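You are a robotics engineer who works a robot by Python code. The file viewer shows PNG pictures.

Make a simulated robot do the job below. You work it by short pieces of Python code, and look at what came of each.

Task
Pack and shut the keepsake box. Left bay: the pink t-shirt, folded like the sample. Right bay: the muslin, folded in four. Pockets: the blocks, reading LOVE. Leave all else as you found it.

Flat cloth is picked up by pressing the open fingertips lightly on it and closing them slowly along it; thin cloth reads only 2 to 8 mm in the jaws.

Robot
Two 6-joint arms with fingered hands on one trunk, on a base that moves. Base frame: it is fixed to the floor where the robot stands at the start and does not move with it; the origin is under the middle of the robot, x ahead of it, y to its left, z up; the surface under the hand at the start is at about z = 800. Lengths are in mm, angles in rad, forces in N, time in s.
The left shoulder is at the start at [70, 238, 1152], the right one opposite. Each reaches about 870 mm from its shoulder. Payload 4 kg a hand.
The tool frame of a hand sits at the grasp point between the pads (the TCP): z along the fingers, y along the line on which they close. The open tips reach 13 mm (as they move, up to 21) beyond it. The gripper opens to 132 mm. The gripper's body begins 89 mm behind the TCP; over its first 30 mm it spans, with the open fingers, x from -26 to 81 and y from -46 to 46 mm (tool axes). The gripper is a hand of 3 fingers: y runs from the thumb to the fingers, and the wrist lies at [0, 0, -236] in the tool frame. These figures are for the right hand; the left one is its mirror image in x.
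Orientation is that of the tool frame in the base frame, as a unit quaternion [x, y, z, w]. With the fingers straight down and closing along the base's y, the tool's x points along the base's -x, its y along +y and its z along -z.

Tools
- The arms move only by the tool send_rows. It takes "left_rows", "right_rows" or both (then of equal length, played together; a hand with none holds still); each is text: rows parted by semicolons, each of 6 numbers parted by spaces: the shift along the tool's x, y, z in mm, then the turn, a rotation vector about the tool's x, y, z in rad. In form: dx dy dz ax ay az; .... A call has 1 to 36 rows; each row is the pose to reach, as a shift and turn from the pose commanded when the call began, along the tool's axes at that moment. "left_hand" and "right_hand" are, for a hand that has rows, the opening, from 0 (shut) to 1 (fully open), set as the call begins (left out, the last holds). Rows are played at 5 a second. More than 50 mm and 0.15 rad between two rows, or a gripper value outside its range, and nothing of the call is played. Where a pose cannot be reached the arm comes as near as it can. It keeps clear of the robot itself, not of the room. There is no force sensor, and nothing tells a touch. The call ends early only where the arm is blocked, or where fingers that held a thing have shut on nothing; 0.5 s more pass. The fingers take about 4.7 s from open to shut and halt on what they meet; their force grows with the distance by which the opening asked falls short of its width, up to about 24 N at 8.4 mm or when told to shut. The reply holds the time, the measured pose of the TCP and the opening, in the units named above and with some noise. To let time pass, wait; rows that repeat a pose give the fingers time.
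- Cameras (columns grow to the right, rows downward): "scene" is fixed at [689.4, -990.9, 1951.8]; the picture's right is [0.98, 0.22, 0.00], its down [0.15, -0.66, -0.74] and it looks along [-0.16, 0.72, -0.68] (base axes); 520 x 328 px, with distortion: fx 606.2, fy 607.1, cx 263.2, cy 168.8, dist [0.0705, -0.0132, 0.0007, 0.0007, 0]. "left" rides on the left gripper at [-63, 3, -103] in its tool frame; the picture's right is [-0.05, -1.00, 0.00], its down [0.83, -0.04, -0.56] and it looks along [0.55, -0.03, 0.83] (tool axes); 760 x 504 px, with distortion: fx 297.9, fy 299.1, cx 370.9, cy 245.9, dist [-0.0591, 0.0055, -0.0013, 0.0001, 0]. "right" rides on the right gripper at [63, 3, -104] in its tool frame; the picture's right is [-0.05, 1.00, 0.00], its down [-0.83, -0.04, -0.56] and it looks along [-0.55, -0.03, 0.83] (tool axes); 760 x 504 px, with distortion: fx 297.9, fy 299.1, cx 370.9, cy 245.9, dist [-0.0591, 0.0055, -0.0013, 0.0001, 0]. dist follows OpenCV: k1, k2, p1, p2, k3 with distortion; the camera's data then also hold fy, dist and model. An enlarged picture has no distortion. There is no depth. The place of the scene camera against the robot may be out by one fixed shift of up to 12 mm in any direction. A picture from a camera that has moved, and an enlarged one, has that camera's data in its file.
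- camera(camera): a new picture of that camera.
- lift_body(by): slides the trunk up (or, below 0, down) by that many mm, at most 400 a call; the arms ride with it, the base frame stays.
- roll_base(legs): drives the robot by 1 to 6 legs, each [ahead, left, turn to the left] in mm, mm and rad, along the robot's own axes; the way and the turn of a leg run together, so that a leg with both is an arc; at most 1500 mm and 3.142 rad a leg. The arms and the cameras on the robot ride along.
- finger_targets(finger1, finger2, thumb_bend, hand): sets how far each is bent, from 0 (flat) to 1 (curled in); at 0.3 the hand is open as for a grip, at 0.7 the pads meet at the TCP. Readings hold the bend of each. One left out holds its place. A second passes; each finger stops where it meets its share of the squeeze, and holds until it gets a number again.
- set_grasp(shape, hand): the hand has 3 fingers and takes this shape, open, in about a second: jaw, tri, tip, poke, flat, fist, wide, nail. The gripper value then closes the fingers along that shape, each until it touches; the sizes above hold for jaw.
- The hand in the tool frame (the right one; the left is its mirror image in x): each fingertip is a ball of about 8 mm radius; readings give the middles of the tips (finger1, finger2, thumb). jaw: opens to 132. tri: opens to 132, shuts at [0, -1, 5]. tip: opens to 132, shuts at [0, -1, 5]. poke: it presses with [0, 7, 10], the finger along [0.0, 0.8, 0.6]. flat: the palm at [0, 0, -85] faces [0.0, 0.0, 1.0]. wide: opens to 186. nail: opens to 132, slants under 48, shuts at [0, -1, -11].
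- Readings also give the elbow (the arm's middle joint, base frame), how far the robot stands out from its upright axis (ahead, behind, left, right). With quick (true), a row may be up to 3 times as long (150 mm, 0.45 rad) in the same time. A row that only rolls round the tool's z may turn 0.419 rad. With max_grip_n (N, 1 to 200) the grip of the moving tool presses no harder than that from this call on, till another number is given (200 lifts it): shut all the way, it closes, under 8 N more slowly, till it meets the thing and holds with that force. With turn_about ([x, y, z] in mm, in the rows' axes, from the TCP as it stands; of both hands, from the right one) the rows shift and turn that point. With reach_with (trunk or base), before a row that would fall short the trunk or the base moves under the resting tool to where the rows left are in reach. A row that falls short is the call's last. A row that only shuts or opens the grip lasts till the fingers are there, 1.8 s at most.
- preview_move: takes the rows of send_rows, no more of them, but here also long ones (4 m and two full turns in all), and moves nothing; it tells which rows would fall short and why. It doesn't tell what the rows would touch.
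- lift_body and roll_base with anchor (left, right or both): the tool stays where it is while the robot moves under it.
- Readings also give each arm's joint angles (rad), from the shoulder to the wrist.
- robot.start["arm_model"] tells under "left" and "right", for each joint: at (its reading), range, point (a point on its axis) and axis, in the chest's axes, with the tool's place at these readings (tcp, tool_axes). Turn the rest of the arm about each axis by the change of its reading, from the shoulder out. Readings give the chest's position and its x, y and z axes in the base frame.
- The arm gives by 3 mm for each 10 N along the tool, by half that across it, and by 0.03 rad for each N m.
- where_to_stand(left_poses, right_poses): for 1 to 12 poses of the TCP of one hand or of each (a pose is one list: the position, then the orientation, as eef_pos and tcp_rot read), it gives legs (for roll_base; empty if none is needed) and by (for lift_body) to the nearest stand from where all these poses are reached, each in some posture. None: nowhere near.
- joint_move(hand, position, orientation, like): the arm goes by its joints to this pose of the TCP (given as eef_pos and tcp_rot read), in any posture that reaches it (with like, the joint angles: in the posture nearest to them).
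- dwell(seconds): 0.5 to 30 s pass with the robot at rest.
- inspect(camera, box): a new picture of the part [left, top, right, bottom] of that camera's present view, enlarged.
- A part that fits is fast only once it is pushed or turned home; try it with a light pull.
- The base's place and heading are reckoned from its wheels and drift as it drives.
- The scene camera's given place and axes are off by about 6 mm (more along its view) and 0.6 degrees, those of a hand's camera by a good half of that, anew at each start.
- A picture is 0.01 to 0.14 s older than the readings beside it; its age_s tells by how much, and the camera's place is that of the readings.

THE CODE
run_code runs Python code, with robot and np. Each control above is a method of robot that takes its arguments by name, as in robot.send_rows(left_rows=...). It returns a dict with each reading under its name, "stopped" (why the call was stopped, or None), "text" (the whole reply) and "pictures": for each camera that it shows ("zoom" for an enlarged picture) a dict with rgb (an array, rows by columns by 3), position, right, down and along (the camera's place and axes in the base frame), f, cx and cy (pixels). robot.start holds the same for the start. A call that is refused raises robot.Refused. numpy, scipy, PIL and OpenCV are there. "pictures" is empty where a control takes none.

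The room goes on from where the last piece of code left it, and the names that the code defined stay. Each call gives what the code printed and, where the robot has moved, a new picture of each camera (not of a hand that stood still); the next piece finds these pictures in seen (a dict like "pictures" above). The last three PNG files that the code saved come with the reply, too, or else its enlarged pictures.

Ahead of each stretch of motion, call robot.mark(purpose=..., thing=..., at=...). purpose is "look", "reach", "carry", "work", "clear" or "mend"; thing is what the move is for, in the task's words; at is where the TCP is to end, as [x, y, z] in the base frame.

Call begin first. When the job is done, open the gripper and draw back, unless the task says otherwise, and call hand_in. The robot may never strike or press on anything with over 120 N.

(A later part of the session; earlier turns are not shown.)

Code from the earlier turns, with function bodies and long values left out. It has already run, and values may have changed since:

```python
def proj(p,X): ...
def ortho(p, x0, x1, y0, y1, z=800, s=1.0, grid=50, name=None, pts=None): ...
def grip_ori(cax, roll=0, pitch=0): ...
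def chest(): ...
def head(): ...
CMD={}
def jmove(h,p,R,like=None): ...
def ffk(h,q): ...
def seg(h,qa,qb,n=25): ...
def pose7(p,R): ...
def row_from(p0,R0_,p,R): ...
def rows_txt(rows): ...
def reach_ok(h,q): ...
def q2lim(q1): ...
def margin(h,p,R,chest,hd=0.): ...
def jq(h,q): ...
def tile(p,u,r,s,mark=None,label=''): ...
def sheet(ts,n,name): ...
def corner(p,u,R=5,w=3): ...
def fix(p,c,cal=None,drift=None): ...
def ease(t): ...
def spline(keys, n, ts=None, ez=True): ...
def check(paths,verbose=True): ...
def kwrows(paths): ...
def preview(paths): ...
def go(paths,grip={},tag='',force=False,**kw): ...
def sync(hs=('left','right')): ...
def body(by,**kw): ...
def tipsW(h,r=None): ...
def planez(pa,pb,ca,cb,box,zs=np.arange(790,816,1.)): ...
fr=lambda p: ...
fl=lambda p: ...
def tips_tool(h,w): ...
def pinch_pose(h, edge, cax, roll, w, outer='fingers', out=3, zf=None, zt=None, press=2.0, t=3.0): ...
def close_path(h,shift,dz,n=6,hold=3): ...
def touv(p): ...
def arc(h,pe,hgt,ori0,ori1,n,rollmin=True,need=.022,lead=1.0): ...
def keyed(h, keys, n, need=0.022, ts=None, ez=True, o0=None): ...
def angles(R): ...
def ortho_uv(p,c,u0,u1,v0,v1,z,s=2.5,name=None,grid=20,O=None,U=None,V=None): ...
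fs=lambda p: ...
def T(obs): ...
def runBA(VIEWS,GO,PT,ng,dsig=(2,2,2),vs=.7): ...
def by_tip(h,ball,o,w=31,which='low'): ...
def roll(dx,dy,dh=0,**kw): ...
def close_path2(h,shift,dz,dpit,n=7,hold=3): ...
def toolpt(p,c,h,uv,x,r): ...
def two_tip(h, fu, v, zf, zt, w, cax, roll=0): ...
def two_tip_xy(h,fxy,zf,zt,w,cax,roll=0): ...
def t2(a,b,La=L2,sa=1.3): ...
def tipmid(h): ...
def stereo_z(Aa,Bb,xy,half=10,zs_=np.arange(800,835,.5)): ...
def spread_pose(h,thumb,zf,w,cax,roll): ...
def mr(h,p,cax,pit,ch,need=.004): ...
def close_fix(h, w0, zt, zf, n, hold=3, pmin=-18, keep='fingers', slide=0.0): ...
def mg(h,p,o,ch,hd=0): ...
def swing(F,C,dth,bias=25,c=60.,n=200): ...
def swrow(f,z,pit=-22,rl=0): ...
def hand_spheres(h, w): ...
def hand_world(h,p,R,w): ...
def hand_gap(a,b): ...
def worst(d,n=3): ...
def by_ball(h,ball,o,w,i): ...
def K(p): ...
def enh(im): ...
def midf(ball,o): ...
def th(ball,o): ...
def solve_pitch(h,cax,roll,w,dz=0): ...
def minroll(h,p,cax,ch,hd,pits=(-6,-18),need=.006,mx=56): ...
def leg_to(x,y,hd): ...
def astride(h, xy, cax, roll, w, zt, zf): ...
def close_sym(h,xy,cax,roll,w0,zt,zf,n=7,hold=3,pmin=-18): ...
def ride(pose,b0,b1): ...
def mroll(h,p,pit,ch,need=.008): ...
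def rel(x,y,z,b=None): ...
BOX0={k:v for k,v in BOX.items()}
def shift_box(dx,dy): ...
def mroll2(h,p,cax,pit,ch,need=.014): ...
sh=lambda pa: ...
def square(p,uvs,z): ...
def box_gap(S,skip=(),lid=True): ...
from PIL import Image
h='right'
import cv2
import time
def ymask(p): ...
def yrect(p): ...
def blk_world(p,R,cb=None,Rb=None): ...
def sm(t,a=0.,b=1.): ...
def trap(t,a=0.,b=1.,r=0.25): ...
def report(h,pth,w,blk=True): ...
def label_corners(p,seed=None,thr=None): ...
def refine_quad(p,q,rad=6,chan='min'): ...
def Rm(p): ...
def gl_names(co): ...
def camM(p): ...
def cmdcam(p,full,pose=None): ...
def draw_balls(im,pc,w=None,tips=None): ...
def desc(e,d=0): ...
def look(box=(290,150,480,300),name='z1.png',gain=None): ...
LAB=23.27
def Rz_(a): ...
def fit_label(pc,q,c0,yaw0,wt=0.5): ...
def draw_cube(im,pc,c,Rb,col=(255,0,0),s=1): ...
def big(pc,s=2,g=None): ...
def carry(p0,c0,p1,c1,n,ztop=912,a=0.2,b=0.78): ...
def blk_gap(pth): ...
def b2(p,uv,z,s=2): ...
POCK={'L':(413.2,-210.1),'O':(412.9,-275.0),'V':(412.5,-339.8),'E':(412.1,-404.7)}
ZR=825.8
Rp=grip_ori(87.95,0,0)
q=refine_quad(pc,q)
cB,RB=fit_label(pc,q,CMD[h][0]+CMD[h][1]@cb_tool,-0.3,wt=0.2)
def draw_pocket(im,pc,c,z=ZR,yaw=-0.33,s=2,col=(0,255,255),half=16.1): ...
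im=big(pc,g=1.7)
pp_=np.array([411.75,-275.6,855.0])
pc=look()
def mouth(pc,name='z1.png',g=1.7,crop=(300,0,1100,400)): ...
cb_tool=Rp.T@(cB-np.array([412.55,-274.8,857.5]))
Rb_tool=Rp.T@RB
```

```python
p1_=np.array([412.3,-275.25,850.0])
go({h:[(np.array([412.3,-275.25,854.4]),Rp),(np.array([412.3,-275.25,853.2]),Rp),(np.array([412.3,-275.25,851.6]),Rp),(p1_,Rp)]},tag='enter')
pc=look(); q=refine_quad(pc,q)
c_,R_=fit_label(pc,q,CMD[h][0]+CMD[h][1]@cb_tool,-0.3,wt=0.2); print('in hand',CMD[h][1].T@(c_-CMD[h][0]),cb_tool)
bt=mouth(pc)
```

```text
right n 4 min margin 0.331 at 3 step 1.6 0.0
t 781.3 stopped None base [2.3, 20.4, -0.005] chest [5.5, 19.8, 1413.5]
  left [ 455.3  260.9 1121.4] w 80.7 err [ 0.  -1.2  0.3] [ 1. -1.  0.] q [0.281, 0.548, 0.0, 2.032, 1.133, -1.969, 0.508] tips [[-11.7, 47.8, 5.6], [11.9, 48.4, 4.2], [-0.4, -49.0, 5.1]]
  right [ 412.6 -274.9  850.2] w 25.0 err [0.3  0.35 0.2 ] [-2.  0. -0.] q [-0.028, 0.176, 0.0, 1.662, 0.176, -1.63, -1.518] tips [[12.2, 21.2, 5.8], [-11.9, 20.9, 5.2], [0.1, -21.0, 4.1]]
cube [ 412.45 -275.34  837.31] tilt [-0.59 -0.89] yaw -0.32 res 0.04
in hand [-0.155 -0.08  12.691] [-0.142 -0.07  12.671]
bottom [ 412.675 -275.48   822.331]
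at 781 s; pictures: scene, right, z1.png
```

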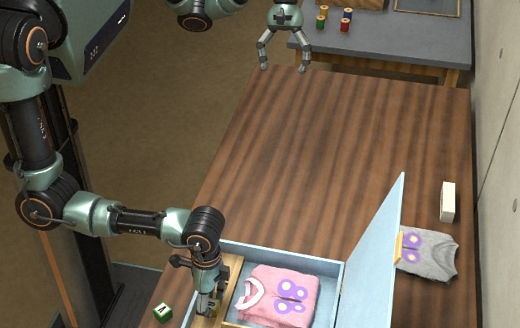

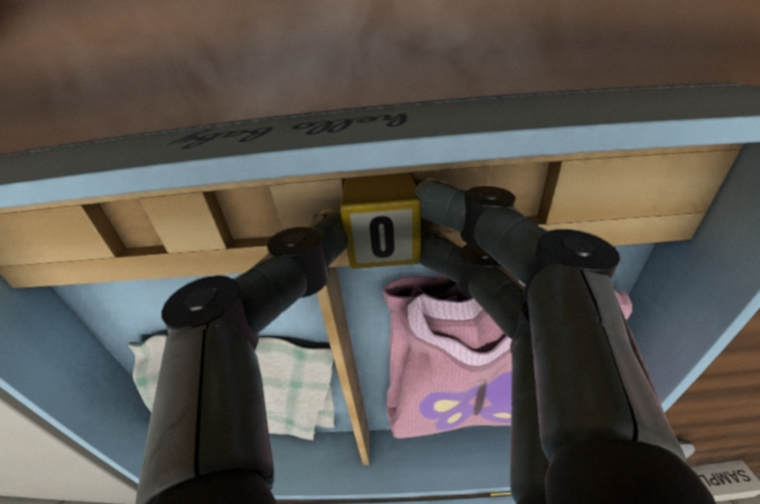

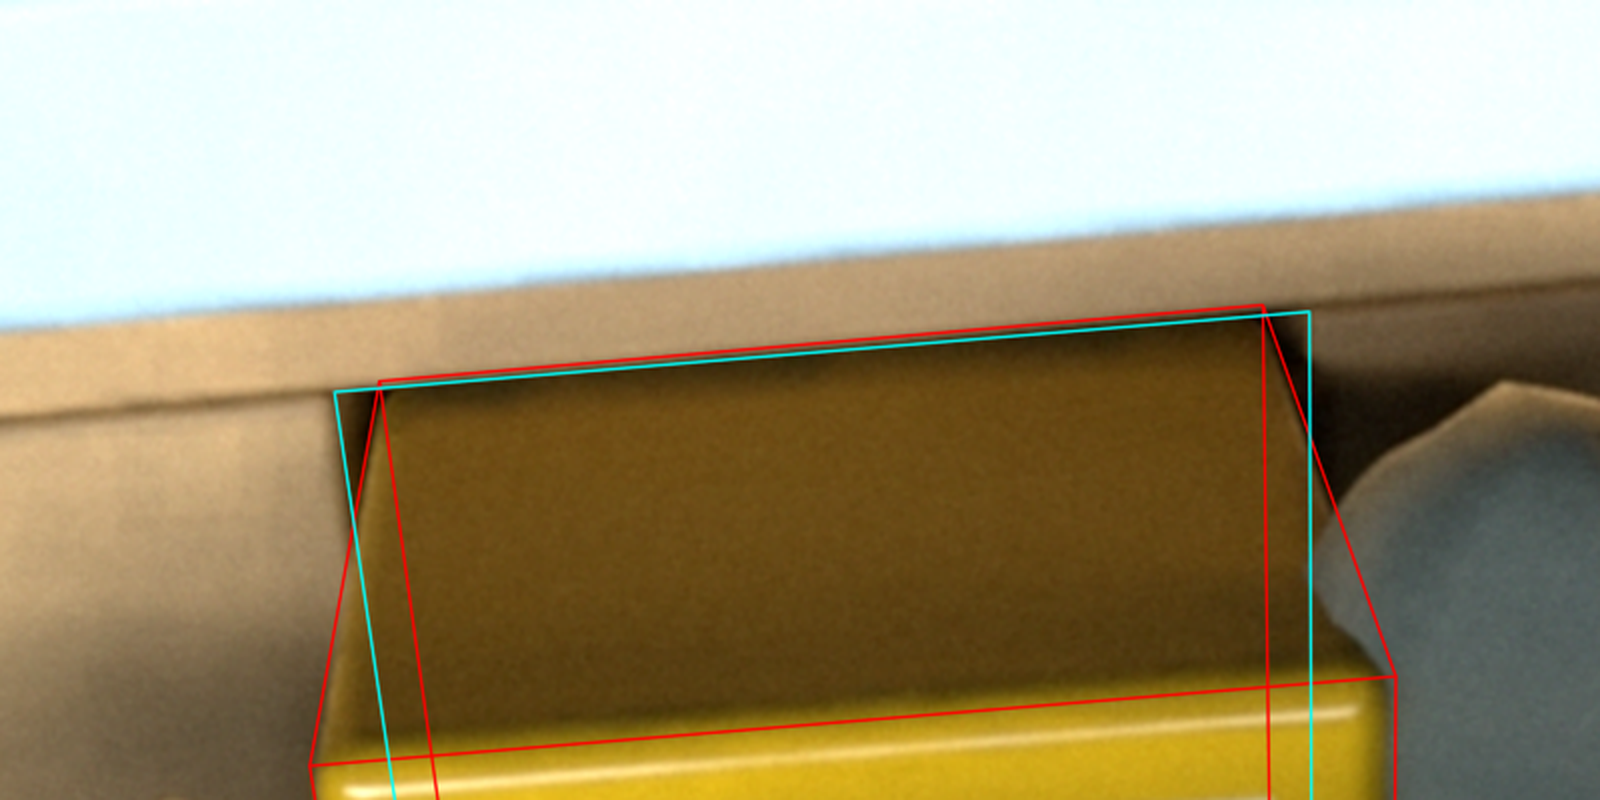

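```python
p2_=np.array([412.3,-275.25,844.2])
go({h:[(np.array([412.3,-275.25,z_]),Rp) for z_ in (847.6,845.5,844.2)]},tag='seat')
pc=look(); q=refine_quad(pc,q)
c_,R_=fit_label(pc,q,CMD[h][0]+CMD[h][1]@cb_tool,-0.3,wt=0.2); print('in hand',CMD[h][1].T@(c_-CMD[h][0]),cb_tool)
robot.mark(purpose="clear", thing="O block", at=[412,-275,844])
go({h:[(p2_,Rp)]},{h:44},tag='release')
pc=look(); q=refine_quad(pc,q,rad=10); q=refine_quad(pc,q)
c_,R_=fit_label(pc,q,CMD[h][0]+CMD[h][1]@cb_tool,-0.3,wt=0.2)
for nm_,(x_,y_,cx_) in {'E':(306,-455,20),'L':(334,-540,-54),'V':(308,-299,-32)}.items():
    R_=grip_ori(cx_,0,0); p_=np.array([x_,y_,829.6])
    print(nm_,round(margin(h,p_,R_,chest(),head())[0],2),[min(v for k,v in box_gap(hand_world(h,p_,R_,w_)).items() if k!='table') for w_ in (26,44,50)])
```

```text
right n 3 min margin 0.329 at 1 step 2.4 0.0
t 782.1 stopped None base [2.3, 20.4, -0.005] chest [5.4, 19.9, 1413.5]
  left [ 455.3  260.9 1121.5] w 80.7 err [ 0.  -1.2  0.4] [ 1. -1.  0.] q [0.281, 0.548, 0.0, 2.032, 1.133, -1.969, 0.508] tips [[-11.7, 47.8, 5.6], [11.9, 48.4, 4.2], [-0.4, -49.0, 5.1]]
  right [ 412.5 -275.   845.1] w 25.0 err [0.2  0.25 0.9 ] [-2.  0. -0.] q [-0.026, 0.173, 0.0, 1.644, 0.173, -1.614, -1.522] tips [[12.2, 20.6, 5.4], [-11.9, 20.9, 5.2], [0.1, -21.0, 4.1]]
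cube [ 412.36 -275.32  831.66] tilt [-0.19 -0.32] yaw -0.29 res 0.02
in hand [-0.063 -0.07  12.536] [-0.142 -0.07  12.671]
right n 1 min margin 0.329 at 0 step 0.0 0.0
t 783.2 stopped None base [2.3, 20.4, -0.005] chest [5.4, 19.9, 1413.5]
  left [ 455.3  260.9 1121.5] w 80.7 err [ 0.  -1.2  0.4] [ 1. -1.  0.] q [0.281, 0.548, 0.0, 2.032, 1.133, -1.969, 0.508] tips [[-11.7, 47.8, 5.6], [11.9, 48.4, 4.2], [-0.4, -49.0, 5.1]]
  right [ 412.3 -274.9  844.6] w 42.5 err [0.   0.35 0.4 ] [-2.  0. -0.] q [-0.028, 0.173, 0.0, 1.644, 0.173, -1.613, -1.522] tips [[11.7, 30.3, 5.8], [-11.7, 29.3, 5.2], [0.4, -31.1, 3.2]]
cube [ 412.54 -275.37  832.28] tilt [-0.08 -0.26] yaw -0.23 res 0.07
E 0.38 [12.7, 7.2, 5.4]
L 0.29 [31.3, 36.4, 38.3]
V 0.45 [12.3, 7.4, 5.8]
at 783 s; pictures: scene, right, z1.png
```

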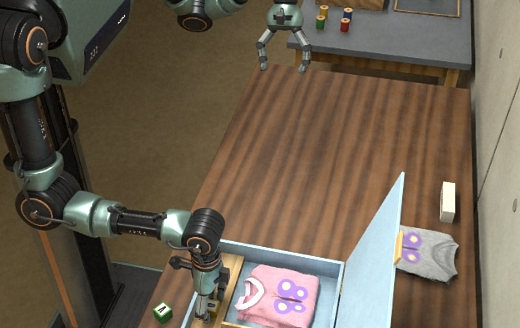

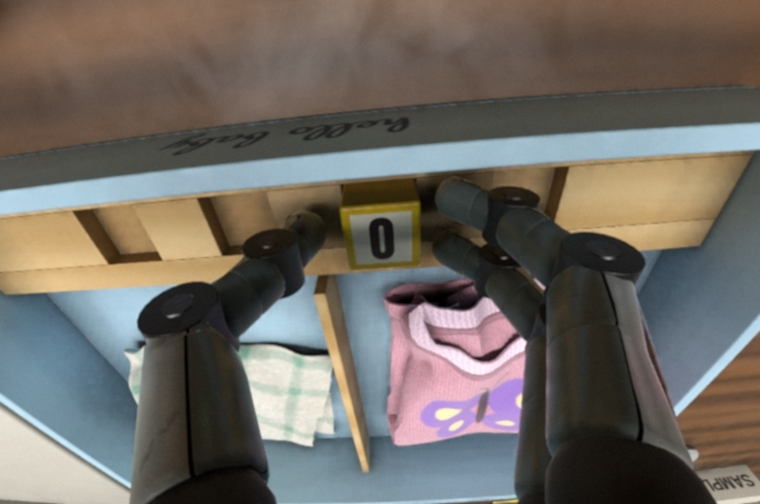

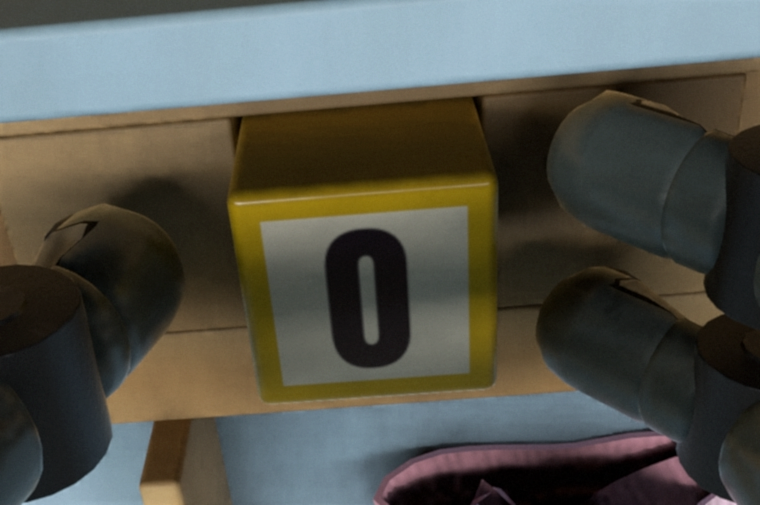

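```python
def transit(p0,c0,p1,c1,n,ztop=900,up=0.3,dn=0.7,a=0.16,b=0.84,ya=0.2,yb=0.88):
    out=[]
    for i in range(1,n+1):
        t=i/n; s=sm(t,a,b)
        z=p0[2]+(ztop-p0[2])*sm(t,0,up)+(p1[2]-ztop)*sm(t,dn,1.0)
        out.append((np.array([*(p0[:2]+(p1[:2]-p0[:2])*s),z]),grip_ori(c0+(c1-c0)*trap(t,ya,yb,0.2),0,0)))
    return out
OBJ={'O':(412.6,-275.2,847.4,0),'V':(308,-299,831.3,-32),'E':(306,-455,831.3,20),'L':(334,-540,831.3,36)}
def obj_gap(pth,w,skip=()):
    out=[]
    for p,R in pth:
        S_=np.array(hand_world(h,p,R,w)); g_=[]
        for k,(x_,y_,zt,yw) in OBJ.items():
            if k in skip: continue
            L_=(S_[:,:3]-[x_,y_,zt-15])@Rz_(yw); g_.append((np.linalg.norm(np.maximum(np.abs(L_)-15,0),axis=1)-S_[:,3]).min())
        out.append(min(g_))
    return np.round(out)
ph=np.array([306,-455,858.])
pth=transit(CMD[h][0],87.95,ph,20,18); report(h,pth,44,blk=False); print(obj_gap(pth,44))
```

```text
margin [0.33 0.34 0.3  0.26 0.24 0.26 0.29 0.34 0.4  0.46 0.46 0.45 0.45 0.44 0.43 0.42 0.41 0.41]
gap [10. 12. 13. 19. 24. 23. 22. 22. 22. 22. 23. 27. 32. 31. 28. 22. 16. 14.]
table [34. 47. 62. 76. 84. 85. 85. 85. 85. 85. 85. 85. 85. 78. 68. 56. 47. 43.]
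max step 25.4 0.121
[ 6.  9. 20. 31. 38. 39. 40. 48. 64. 61. 56. 56. 56. 50. 40. 29. 21. 18.]
at 783 s; pictures: none, as the robot has not moved
```

```python
robot.mark(purpose="reach", thing="E block", at=[306,-455,830])
go({h:pth},tag='to E')
pc=look((290,110,480,260))
```

```text
right n 18 min margin 0.244 at 4 step 25.4 0.121
t 787.9 stopped None base [2.3, 20.4, -0.005] chest [5.0, 18.8, 1413.5]
  left [ 455.3  260.1 1121.6] w 80.7 err [ 0.  -2.   0.5] [ 1. -1.  0.] q [0.281, 0.546, 0.0, 2.03, 1.131, -1.97, 0.506] tips [[-11.7, 47.8, 5.6], [11.9, 48.4, 4.2], [-0.4, -49.0, 5.1]]
  right [ 305.9 -454.6  858.4] w 42.9 err [-0.1  0.4  0.4] [-2.  1. -1.] q [-0.443, 0.899, 0.0, 1.726, 0.848, -1.227, -0.218] tips [[11.7, 30.3, 5.8], [-11.3, 30.0, 5.6], [0.4, -31.1, 3.2]]
at 788 s; pictures: scene, right, z1.png
```

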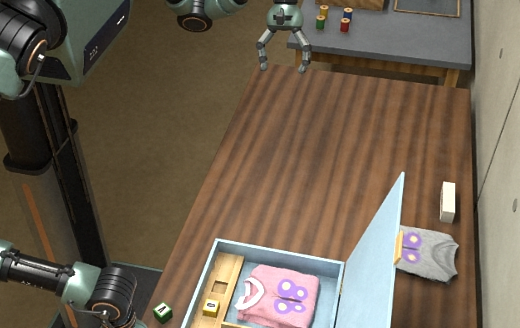

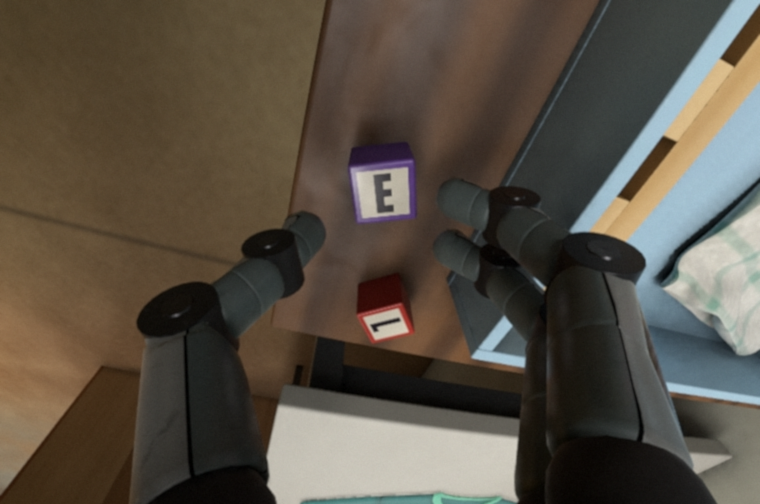

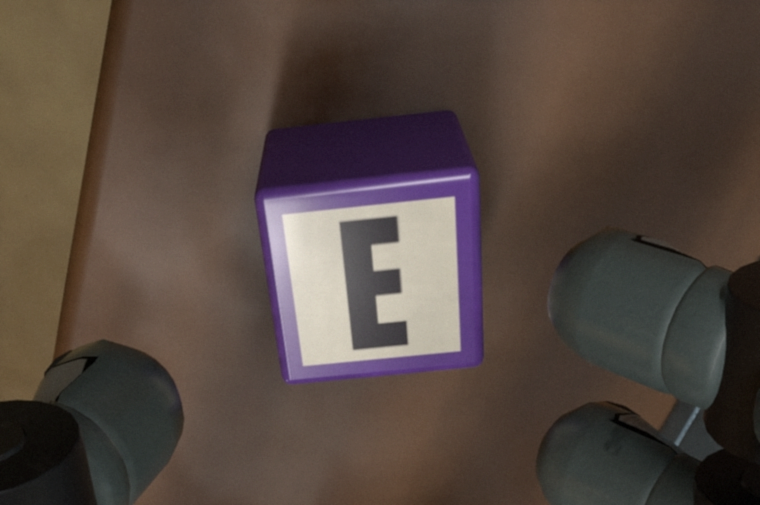

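```python
q=refine_quad(pc,[(281,214),(455,196),(461,351),(304,366)]); print(q)
print(square(pc,[tuple(u) for u in q],831.0))
cE,RE=fit_label(pc,q,np.array([306,-455,816.]),22,wt=1.0)
im=big(pc); draw_cube(im,pc,cE,RE,s=2); Image.fromarray(im).save('z1.png')
```

```text
[[281.151 213.983]
 [454.593 195.615]
 [460.535 350.879]
 [302.303 365.96 ]]
(array([ 305.809, -449.259]), np.float64(23.0), array([23.3, 23.4, 23.4, 23.4]))
cube [ 305.72 -449.11  816.48] tilt [-0.22  0.03] yaw 22.94 res 0.18
at 788 s; pictures: z1.png
```

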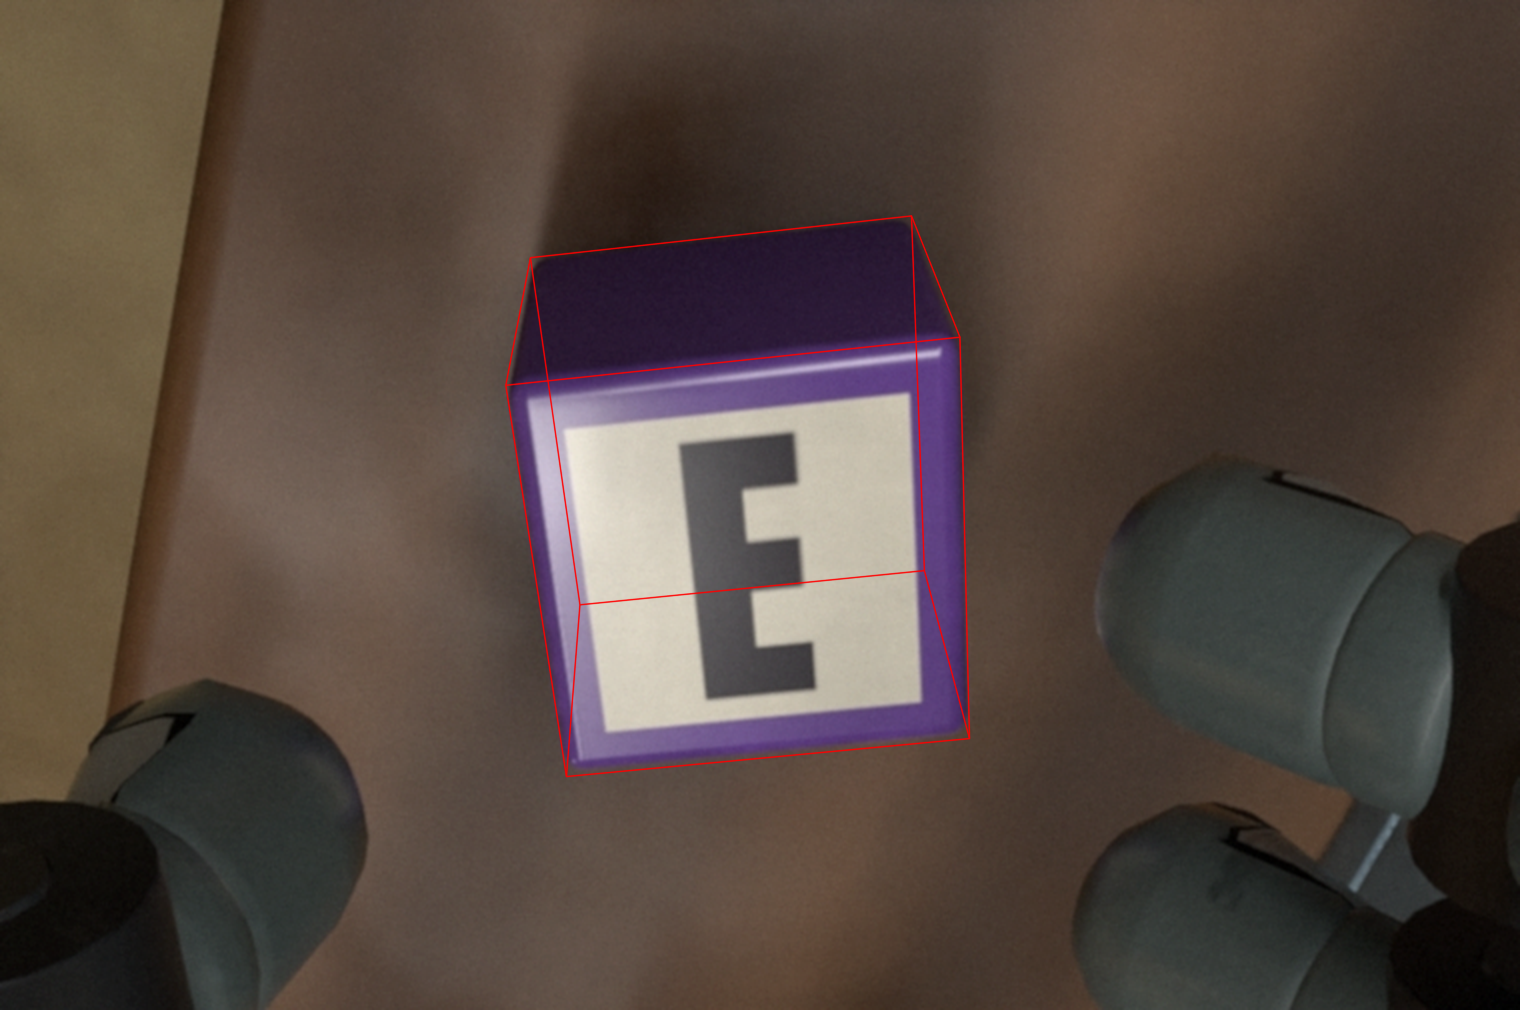

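```python
def descend(p1,c1,n=5):
    p0=CMD[h][0]; c0=angles(CMD[h][1])[0]; out=[]
    for i in range(1,n+1):
        t=i/n; s=sm(t,0,0.6)
        out.append((np.array([*(p0[:2]+(p1[:2]-p0[:2])*s),p0[2]+(p1[2]-p0[2])*sm(t)]),grip_ori(c0+(c1-c0)*s,0,0)))
    return out
def lab_guess(pc,c,Rb):
    return np.array([np.array(proj(pc,c+Rb@(np.array([a,b,0])*LAB/2+[0,0,15]))).ravel() for a,b in ((-1,-1),(-1,1),(1,1),(1,-1))])
def measure(pc,c,Rb,wt=0.2):
    qq=refine_quad(pc,lab_guess(pc,c,Rb),rad=14); qq=refine_quad(pc,qq)
    c2_,R2_=fit_label(pc,qq,c,np.degrees(np.arctan2(Rb[1,0],Rb[0,0])),wt=wt)
    print('in hand',np.round(CMD[h][1].T@(c2_-CMD[h][0]),2)); return c2_,R2_
pg=np.array([306.1,-449.1,828.6]); pth=descend(pg,23.0); report(h,pth,43,blk=False)
go({h:pth},tag='around E')
pc=look(); cE,RE=measure(pc,cE,RE,wt=1.0)
```

```text
margin [0.41 0.4  0.4  0.39 0.38]
gap [13. 12. 10.  8.  8.]
table [40. 33. 24. 17. 14.]
max step 8.8 0.025
right n 5 min margin 0.385 at 4 step 8.8 0.025
t 789.2 stopped None base [2.3, 20.4, -0.005] chest [5.0, 18.9, 1413.5]
  left [ 455.3  260.2 1121.6] w 80.7 err [ 0.  -1.9  0.5] [ 1. -1.  0.] q [0.281, 0.546, 0.0, 2.03, 1.131, -1.97, 0.506] tips [[-11.7, 47.8, 5.6], [11.9, 48.4, 4.2], [-0.4, -49.0, 5.1]]
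  right [ 305.5 -448.7  829. ] w 42.9 err [-0.6  0.4  0.4] [4. 7. 0.] q [-0.386, 0.778, 0.0, 1.639, 0.764, -1.237, -0.353] tips [[11.7, 30.3, 5.8], [-11.3, 30.0, 5.6], [0.4, -31.1, 3.2]]
cube [ 306.29 -449.21  816.8 ] tilt [-0.48 -0.15] yaw 22.81 res 0.18
in hand [-0.17  0.13 11.8 ]
at 789 s; pictures: scene, right, z1.png
```

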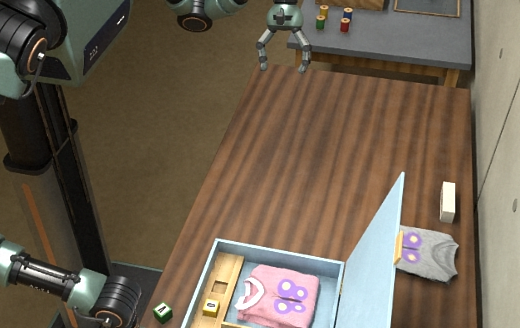

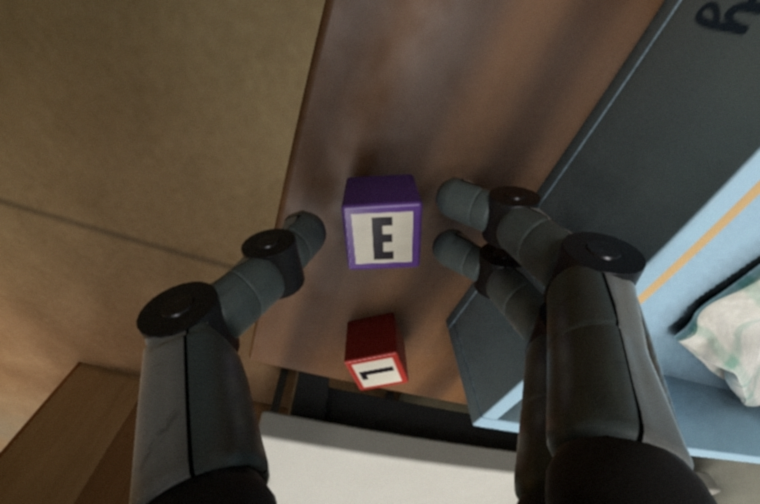

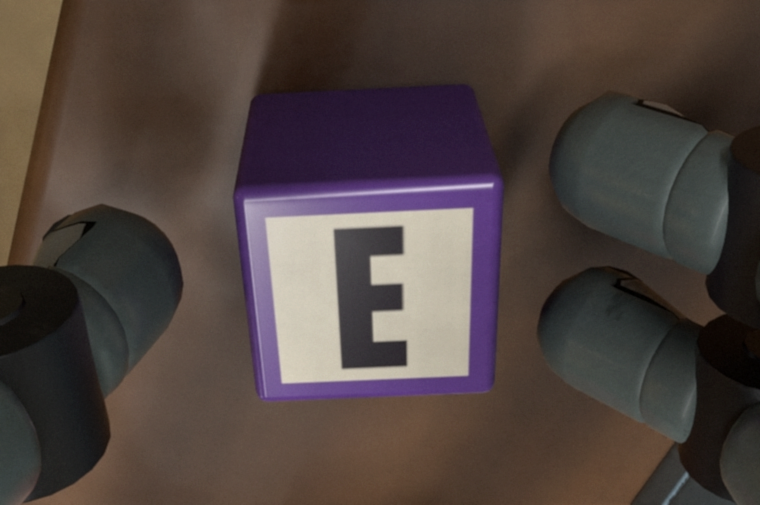

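```python
go({h:[CMD[h]]*2},{h:0},tag='shut',max_grip_n=15)
pc=look(); cB,RB=measure(pc,cE,RE)
cb_tool=CMD[h][1].T@(cB-CMD[h][0]); Rb_tool=CMD[h][1].T@RB
def place_pose(k,cax0,zb):
    """TCP pose that puts the held cube's bottom centre over pocket k at height zb, squared to the rail"""
    R=grip_ori(cax0,0,0); Rb=R@Rb_tool; yw=np.degrees(np.arctan2(Rb[1,0],Rb[0,0])); d=(yw+0.33+45)%90-45
    cax=cax0-d; R=grip_ori(cax,0,0); bt=R@(cb_tool+Rb_tool@[0,0,-15])
    return np.array([*POCK[k],zb])-bt,cax
def carry(p0,c0,p1,c1,n,ztop=910):
    out=[]
    for i in range(1,n+1):
        t=i/n; s=sm(t,0.2,0.8)
        z=p0[2]+(ztop-p0[2])*sm(t,0,0.38)+(p1[2]-ztop)*sm(t,0.66,1.0)
        out.append((np.array([*(p0[:2]+(p1[:2]-p0[:2])*s),z]),grip_ori(c0+(c1-c0)*trap(t,0.04,0.86,0.15),0,0)))
    return out
ph,cp=place_pose('E',-90,ZR+8); print(ph,cp)
pth=carry(CMD[h][0],23,ph,cp,20); report(h,pth,26); print(blk_gap(pth),obj_gap(pth,26,skip='E'))
```

```text
right n 2 min margin 0.385 at 0 step 0.0 0.0
t 790.7 stopped None base [2.3, 20.4, -0.005] chest [5.0, 18.9, 1413.5]
  left [ 455.3  260.2 1121.6] w 80.7 err [ 0.  -1.9  0.5] [ 1. -1.  0.] q [0.281, 0.546, 0.0, 2.03, 1.131, -1.97, 0.506] tips [[-11.7, 47.8, 5.6], [11.9, 48.4, 4.2], [-0.4, -49.0, 5.1]]
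  right [ 305.7 -448.7  829.2] w 25.0 err [-0.4  0.4  0.6] [ 3.  5. -3.] q [-0.387, 0.778, 0.0, 1.641, 0.764, -1.237, -0.351] tips [[12.2, 20.0, 5.2], [-12.5, 20.7, 4.7], [0.4, -20.5, 3.7]]
cube [ 305.52 -449.62  817.  ] tilt [-0.49  0.58] yaw 24.23 res 0.07
in hand [-0.25 -0.74 11.6 ]
[ 412.39  -405.638  860.397] -91.5589851644933
margin [0.39 0.4  0.41 0.43 0.44 0.45 0.45 0.45 0.44 0.43 0.42 0.42 0.41 0.4  0.39 0.38 0.37 0.36 0.36 0.35]
gap [14. 17. 20. 29. 38. 39. 39. 35. 32. 32. 32. 32. 33. 34. 29. 21. 14. 10. 10. 10.]
table [18. 28. 42. 58. 73. 86. 94. 95. 95. 95. 95. 95. 95. 93. 87. 77. 66. 56. 49. 46.]
blk [ 4. 14. 28. 44. 60. 73. 80. 82. 82. 82. 82. 82. 82. 80. 73. 64. 53. 43. 35. 32.]
max step 15.9 0.143
[48. 48. 49. 50. 50. 44. 37. 27. 20. 19. 19. 19. 19. 17. 16. 16. 16. 16. 10.  8.] [ 59.  58.  59.  63.  70.  78.  85.  88.  91.  96. 103. 109. 109. 104.  98.  93.  87.  82.  78.  77.]
at 791 s; pictures: scene, right, z1.png
```

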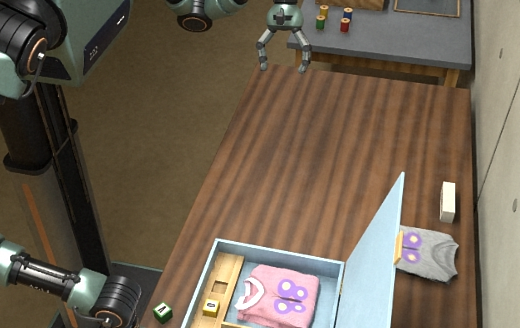

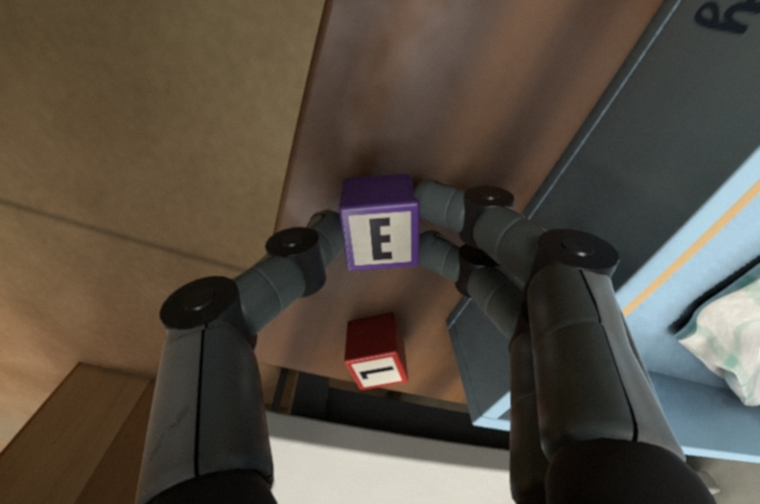

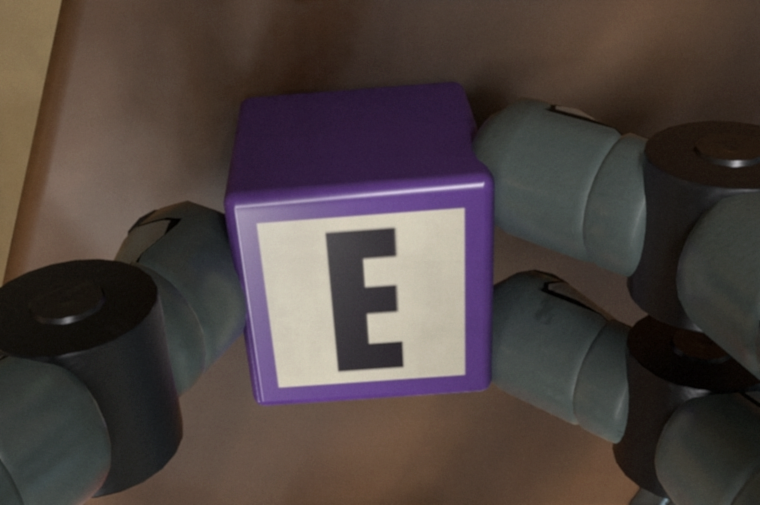

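```python
robot.mark(purpose="carry", thing="E block", at=[412,-405,844])
go({h:pth},tag='carry E')
pc=look(); cB,RB=measure(pc,CMD[h][0]+CMD[h][1]@cb_tool,CMD[h][1]@Rb_tool)
cb_tool=CMD[h][1].T@(cB-CMD[h][0]); Rb_tool=CMD[h][1].T@RB
bt=mouth(pc,g=1.3)
def rail_view(name='o.png',y0=-85,y1=85):
    pw=look((215,120,555,270),'tmp.png'); c=CMD[h][0]
    ortho(pw,385,445,round(c[1]+y0,-1),round(c[1]+y1,-1),z=ZR,s=9,grid=10,name=name); return pw
pw=rail_view()
```

```text
right n 20 min margin 0.353 at 19 step 15.9 0.143
t 795.0 stopped None base [2.3, 20.4, -0.005] chest [5.6, 19.1, 1413.5]
  left [ 455.3  260.4 1121.5] w 80.7 err [ 0.  -1.7  0.4] [ 1. -1.  0.] q [0.281, 0.548, 0.0, 2.032, 1.133, -1.969, 0.508] tips [[-11.7, 47.8, 5.6], [11.9, 48.4, 4.2], [-0.4, -49.0, 5.1]]
  right [ 412.  -405.2  860.4] w 24.6 err [-0.39   0.438  0.003] [0. 2. 3.] q [-0.019, 0.543, 0.0, 1.538, 0.543, -1.522, 1.578] tips [[12.2, 20.0, 5.2], [-12.5, 20.7, 4.7], [0.4, -20.5, 3.7]]
cube [ 412.21 -405.03  848.86] tilt [0.66 0.15] yaw -90.29 res 0.04
in hand [-0.19 -0.6  11.54]
bottom [ 412.172 -404.856  833.862]
at 795 s; pictures: scene, right, z1.png, tmp.png, o.png
```

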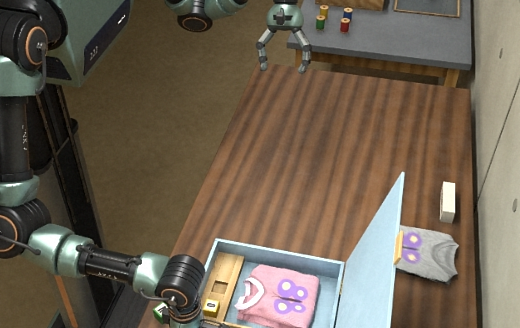

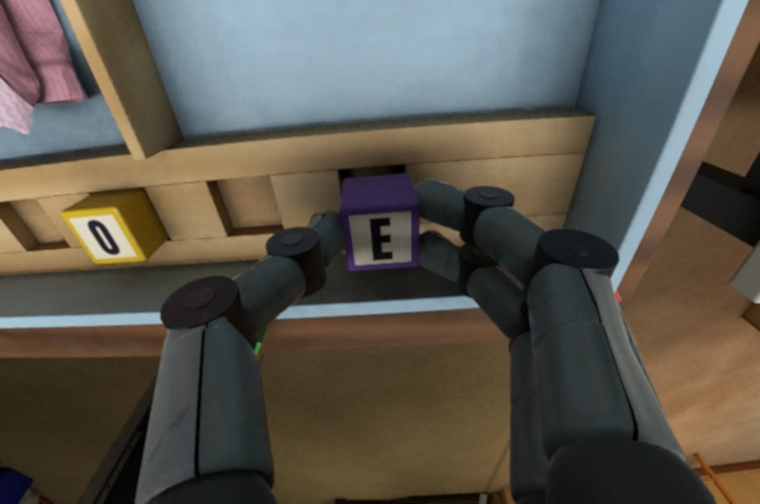

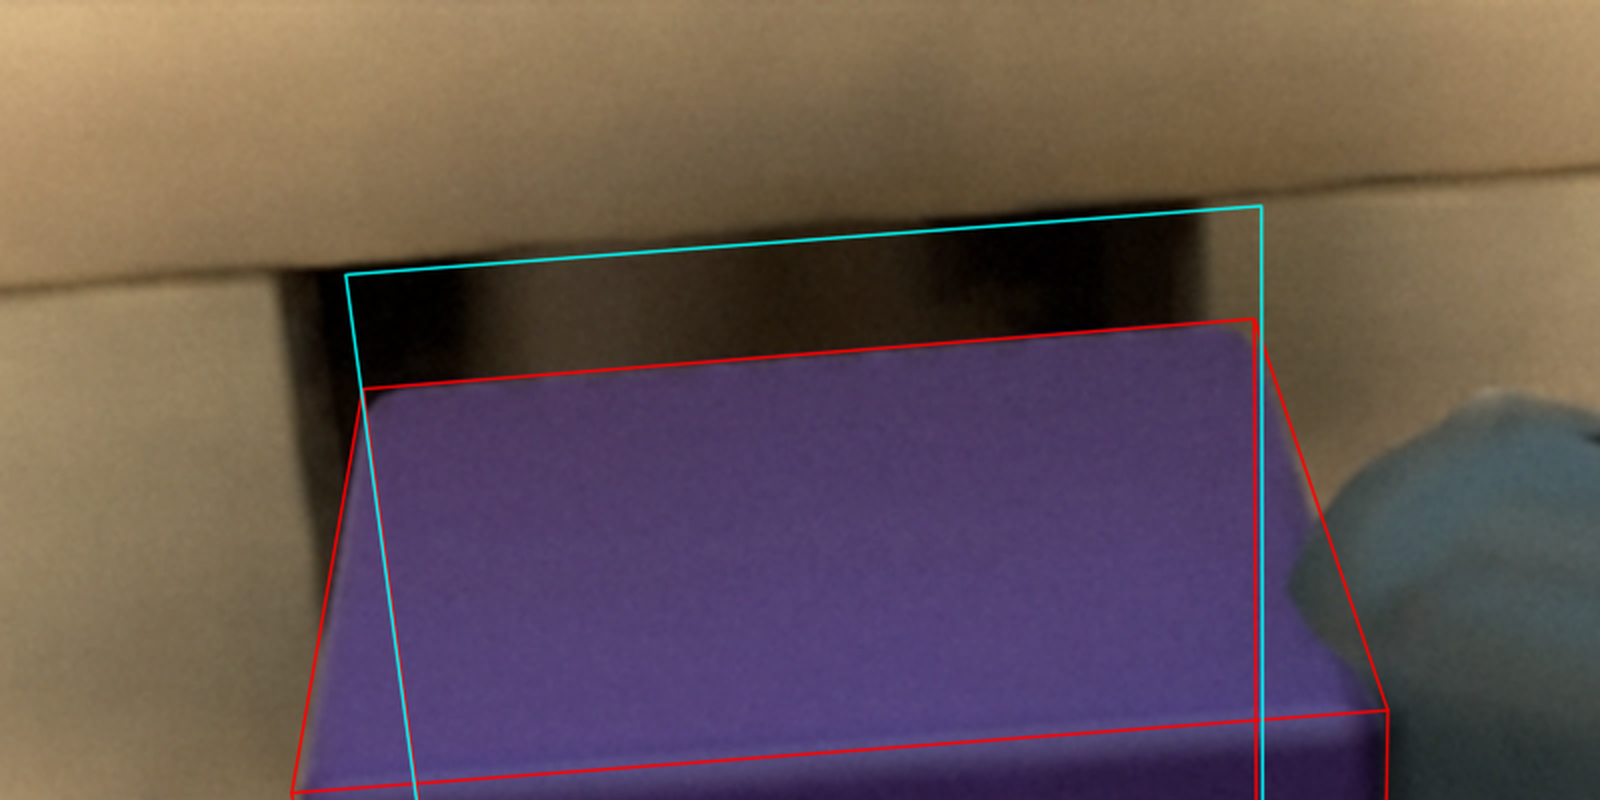

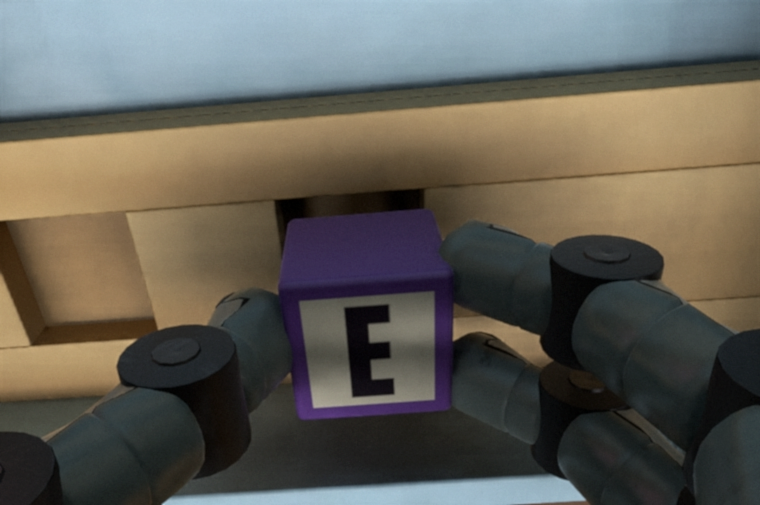

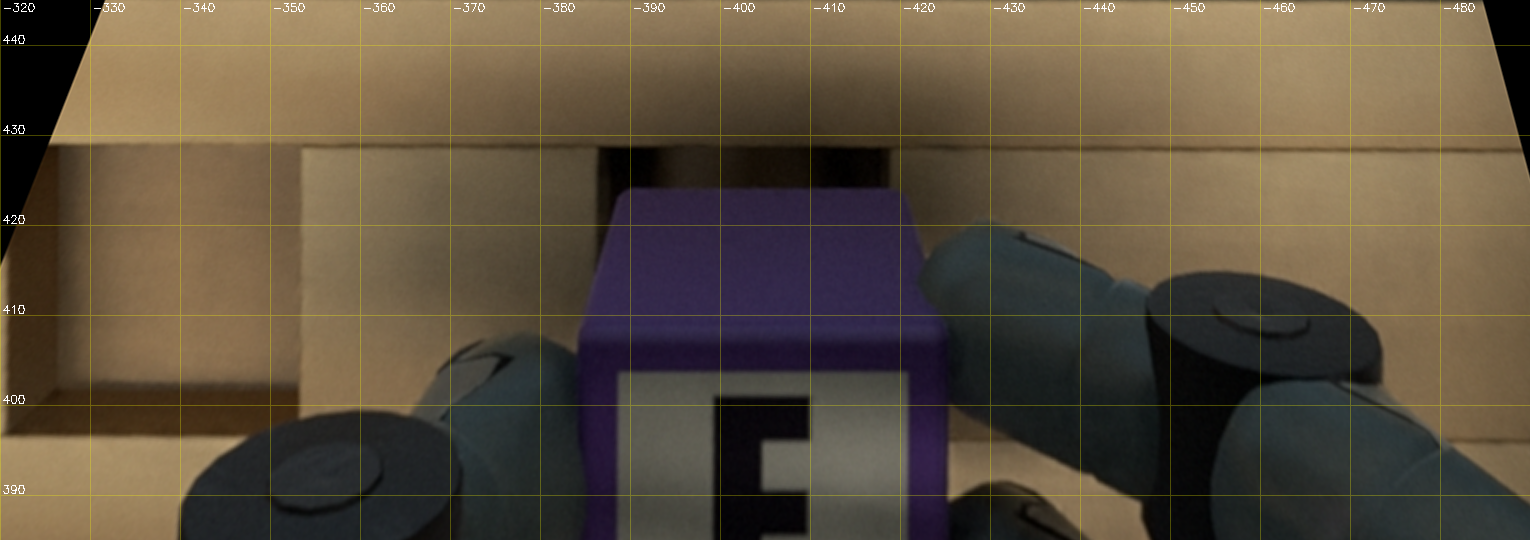

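```python
def to_mouth(k,xy,cax0,zb=ZR+1.8):
    POCK[k]=tuple(xy); p1,c1=place_pose(k,cax0,zb); p0=CMD[h][0]; R=grip_ori(c1,0,0)
    go({h:[(np.array([*(p0[:2]+(p1[:2]-p0[:2])*s),p0[2]+(p1[2]-p0[2])*u]),R) for s,u in ((0.5,0.2),(0.9,0.55),(1,0.85),(1,1))]},tag='mouth '+k)
    pc=look(); mouth(pc,g=1.5); return pc
pc=to_mouth('E',(412.4,-402.6),-90)
```

```text
right n 4 min margin 0.348 at 3 step 2.4 0.001
t 796.1 stopped None base [2.3, 20.4, -0.005] chest [5.5, 19.1, 1413.5]
  left [ 455.3  260.3 1121.6] w 80.7 err [ 0.  -1.8  0.5] [ 1. -1.  0.] q [0.281, 0.548, 0.0, 2.032, 1.133, -1.969, 0.508] tips [[-11.7, 47.8, 5.6], [11.9, 48.4, 4.2], [-0.4, -49.0, 5.1]]
  right [ 413.  -402.5  853.8] w 24.6 err [ 0.383  0.882 -0.335] [0. 2. 4.] q [-0.014, 0.524, 0.0, 1.517, 0.525, -1.511, 1.567] tips [[12.2, 20.0, 5.2], [-12.5, 20.7, 4.7], [0.4, -20.5, 3.7]]
bottom [ 412.4 -402.6  827.6]
at 796 s; pictures: scene, right, z1.png
```

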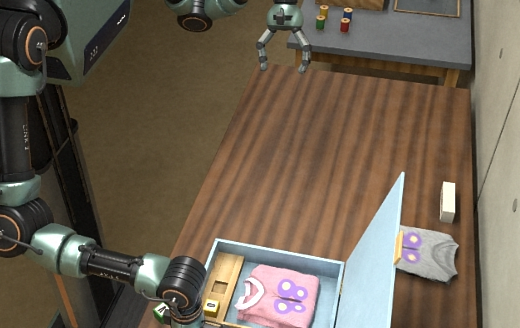

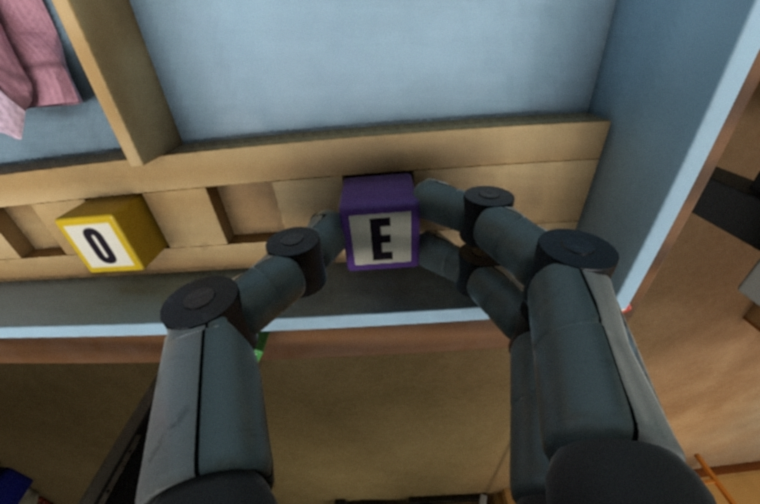

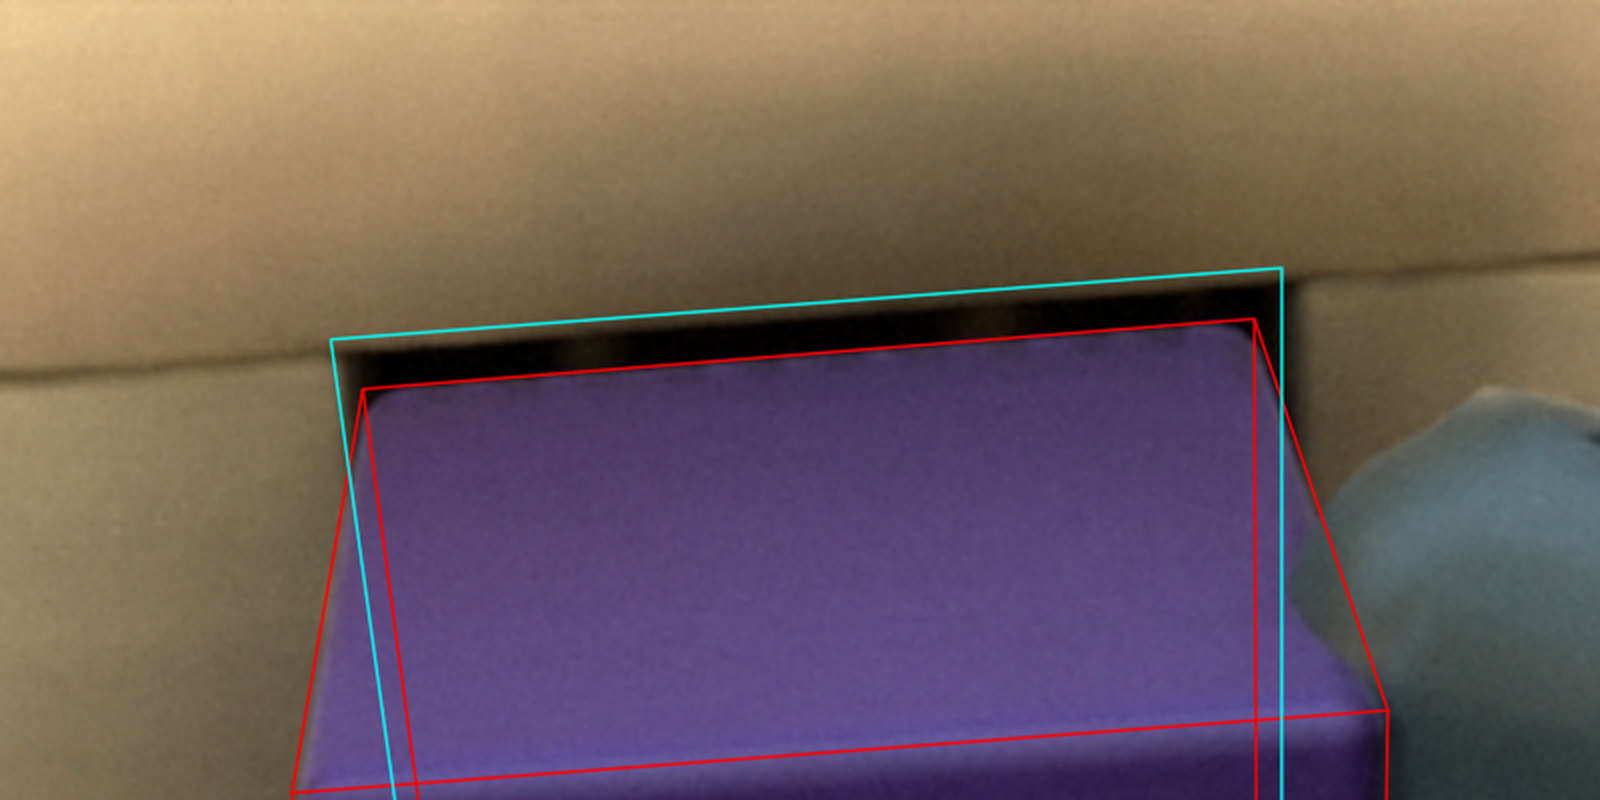

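```python
def insert(dx,dy,zb=817.7):
    p0,R=CMD[h]; b0=(p0+R@(cb_tool+Rb_tool@[0,0,-15]))[2]; dz=zb-b0
    go({h:[(p0+[dx,dy,dz*u],R) for u in (0.1,0.28,0.52,0.76,0.93,1.0)]},tag='insert')
    pc=look(); c2_,R2_=measure(pc,CMD[h][0]+R@cb_tool,R@Rb_tool); print('was',cb_tool); return pc
pc=insert(-0.2,-0.15)
```

```text
right n 6 min margin 0.338 at 5 step 2.4 0.0
t 797.5 stopped None base [2.3, 20.4, -0.005] chest [5.7, 19.2, 1413.5]
  left [ 455.4  260.4 1121.5] w 80.7 err [ 0.1 -1.7  0.4] [ 1. -1.  0.] q [0.279, 0.548, 0.0, 2.032, 1.133, -1.969, 0.508] tips [[-11.7, 47.8, 5.6], [11.9, 48.4, 4.2], [-0.4, -49.0, 5.1]]
  right [ 412.3 -403.3  844.7] w 24.6 err [-0.117  0.232  0.465] [0. 2. 4.] q [-0.01, 0.513, 0.0, 1.489, 0.513, -1.489, 1.555] tips [[12.2, 20.0, 5.2], [-12.5, 20.7, 4.7], [0.4, -20.5, 3.7]]
cube [ 412.28 -402.91  832.7 ] tilt [ 0.7  -0.01] yaw -90.35 res 0.03
in hand [-0.15 -0.62 11.53]
was [-0.195 -0.605 11.536]
at 798 s; pictures: scene, right, z1.png
```

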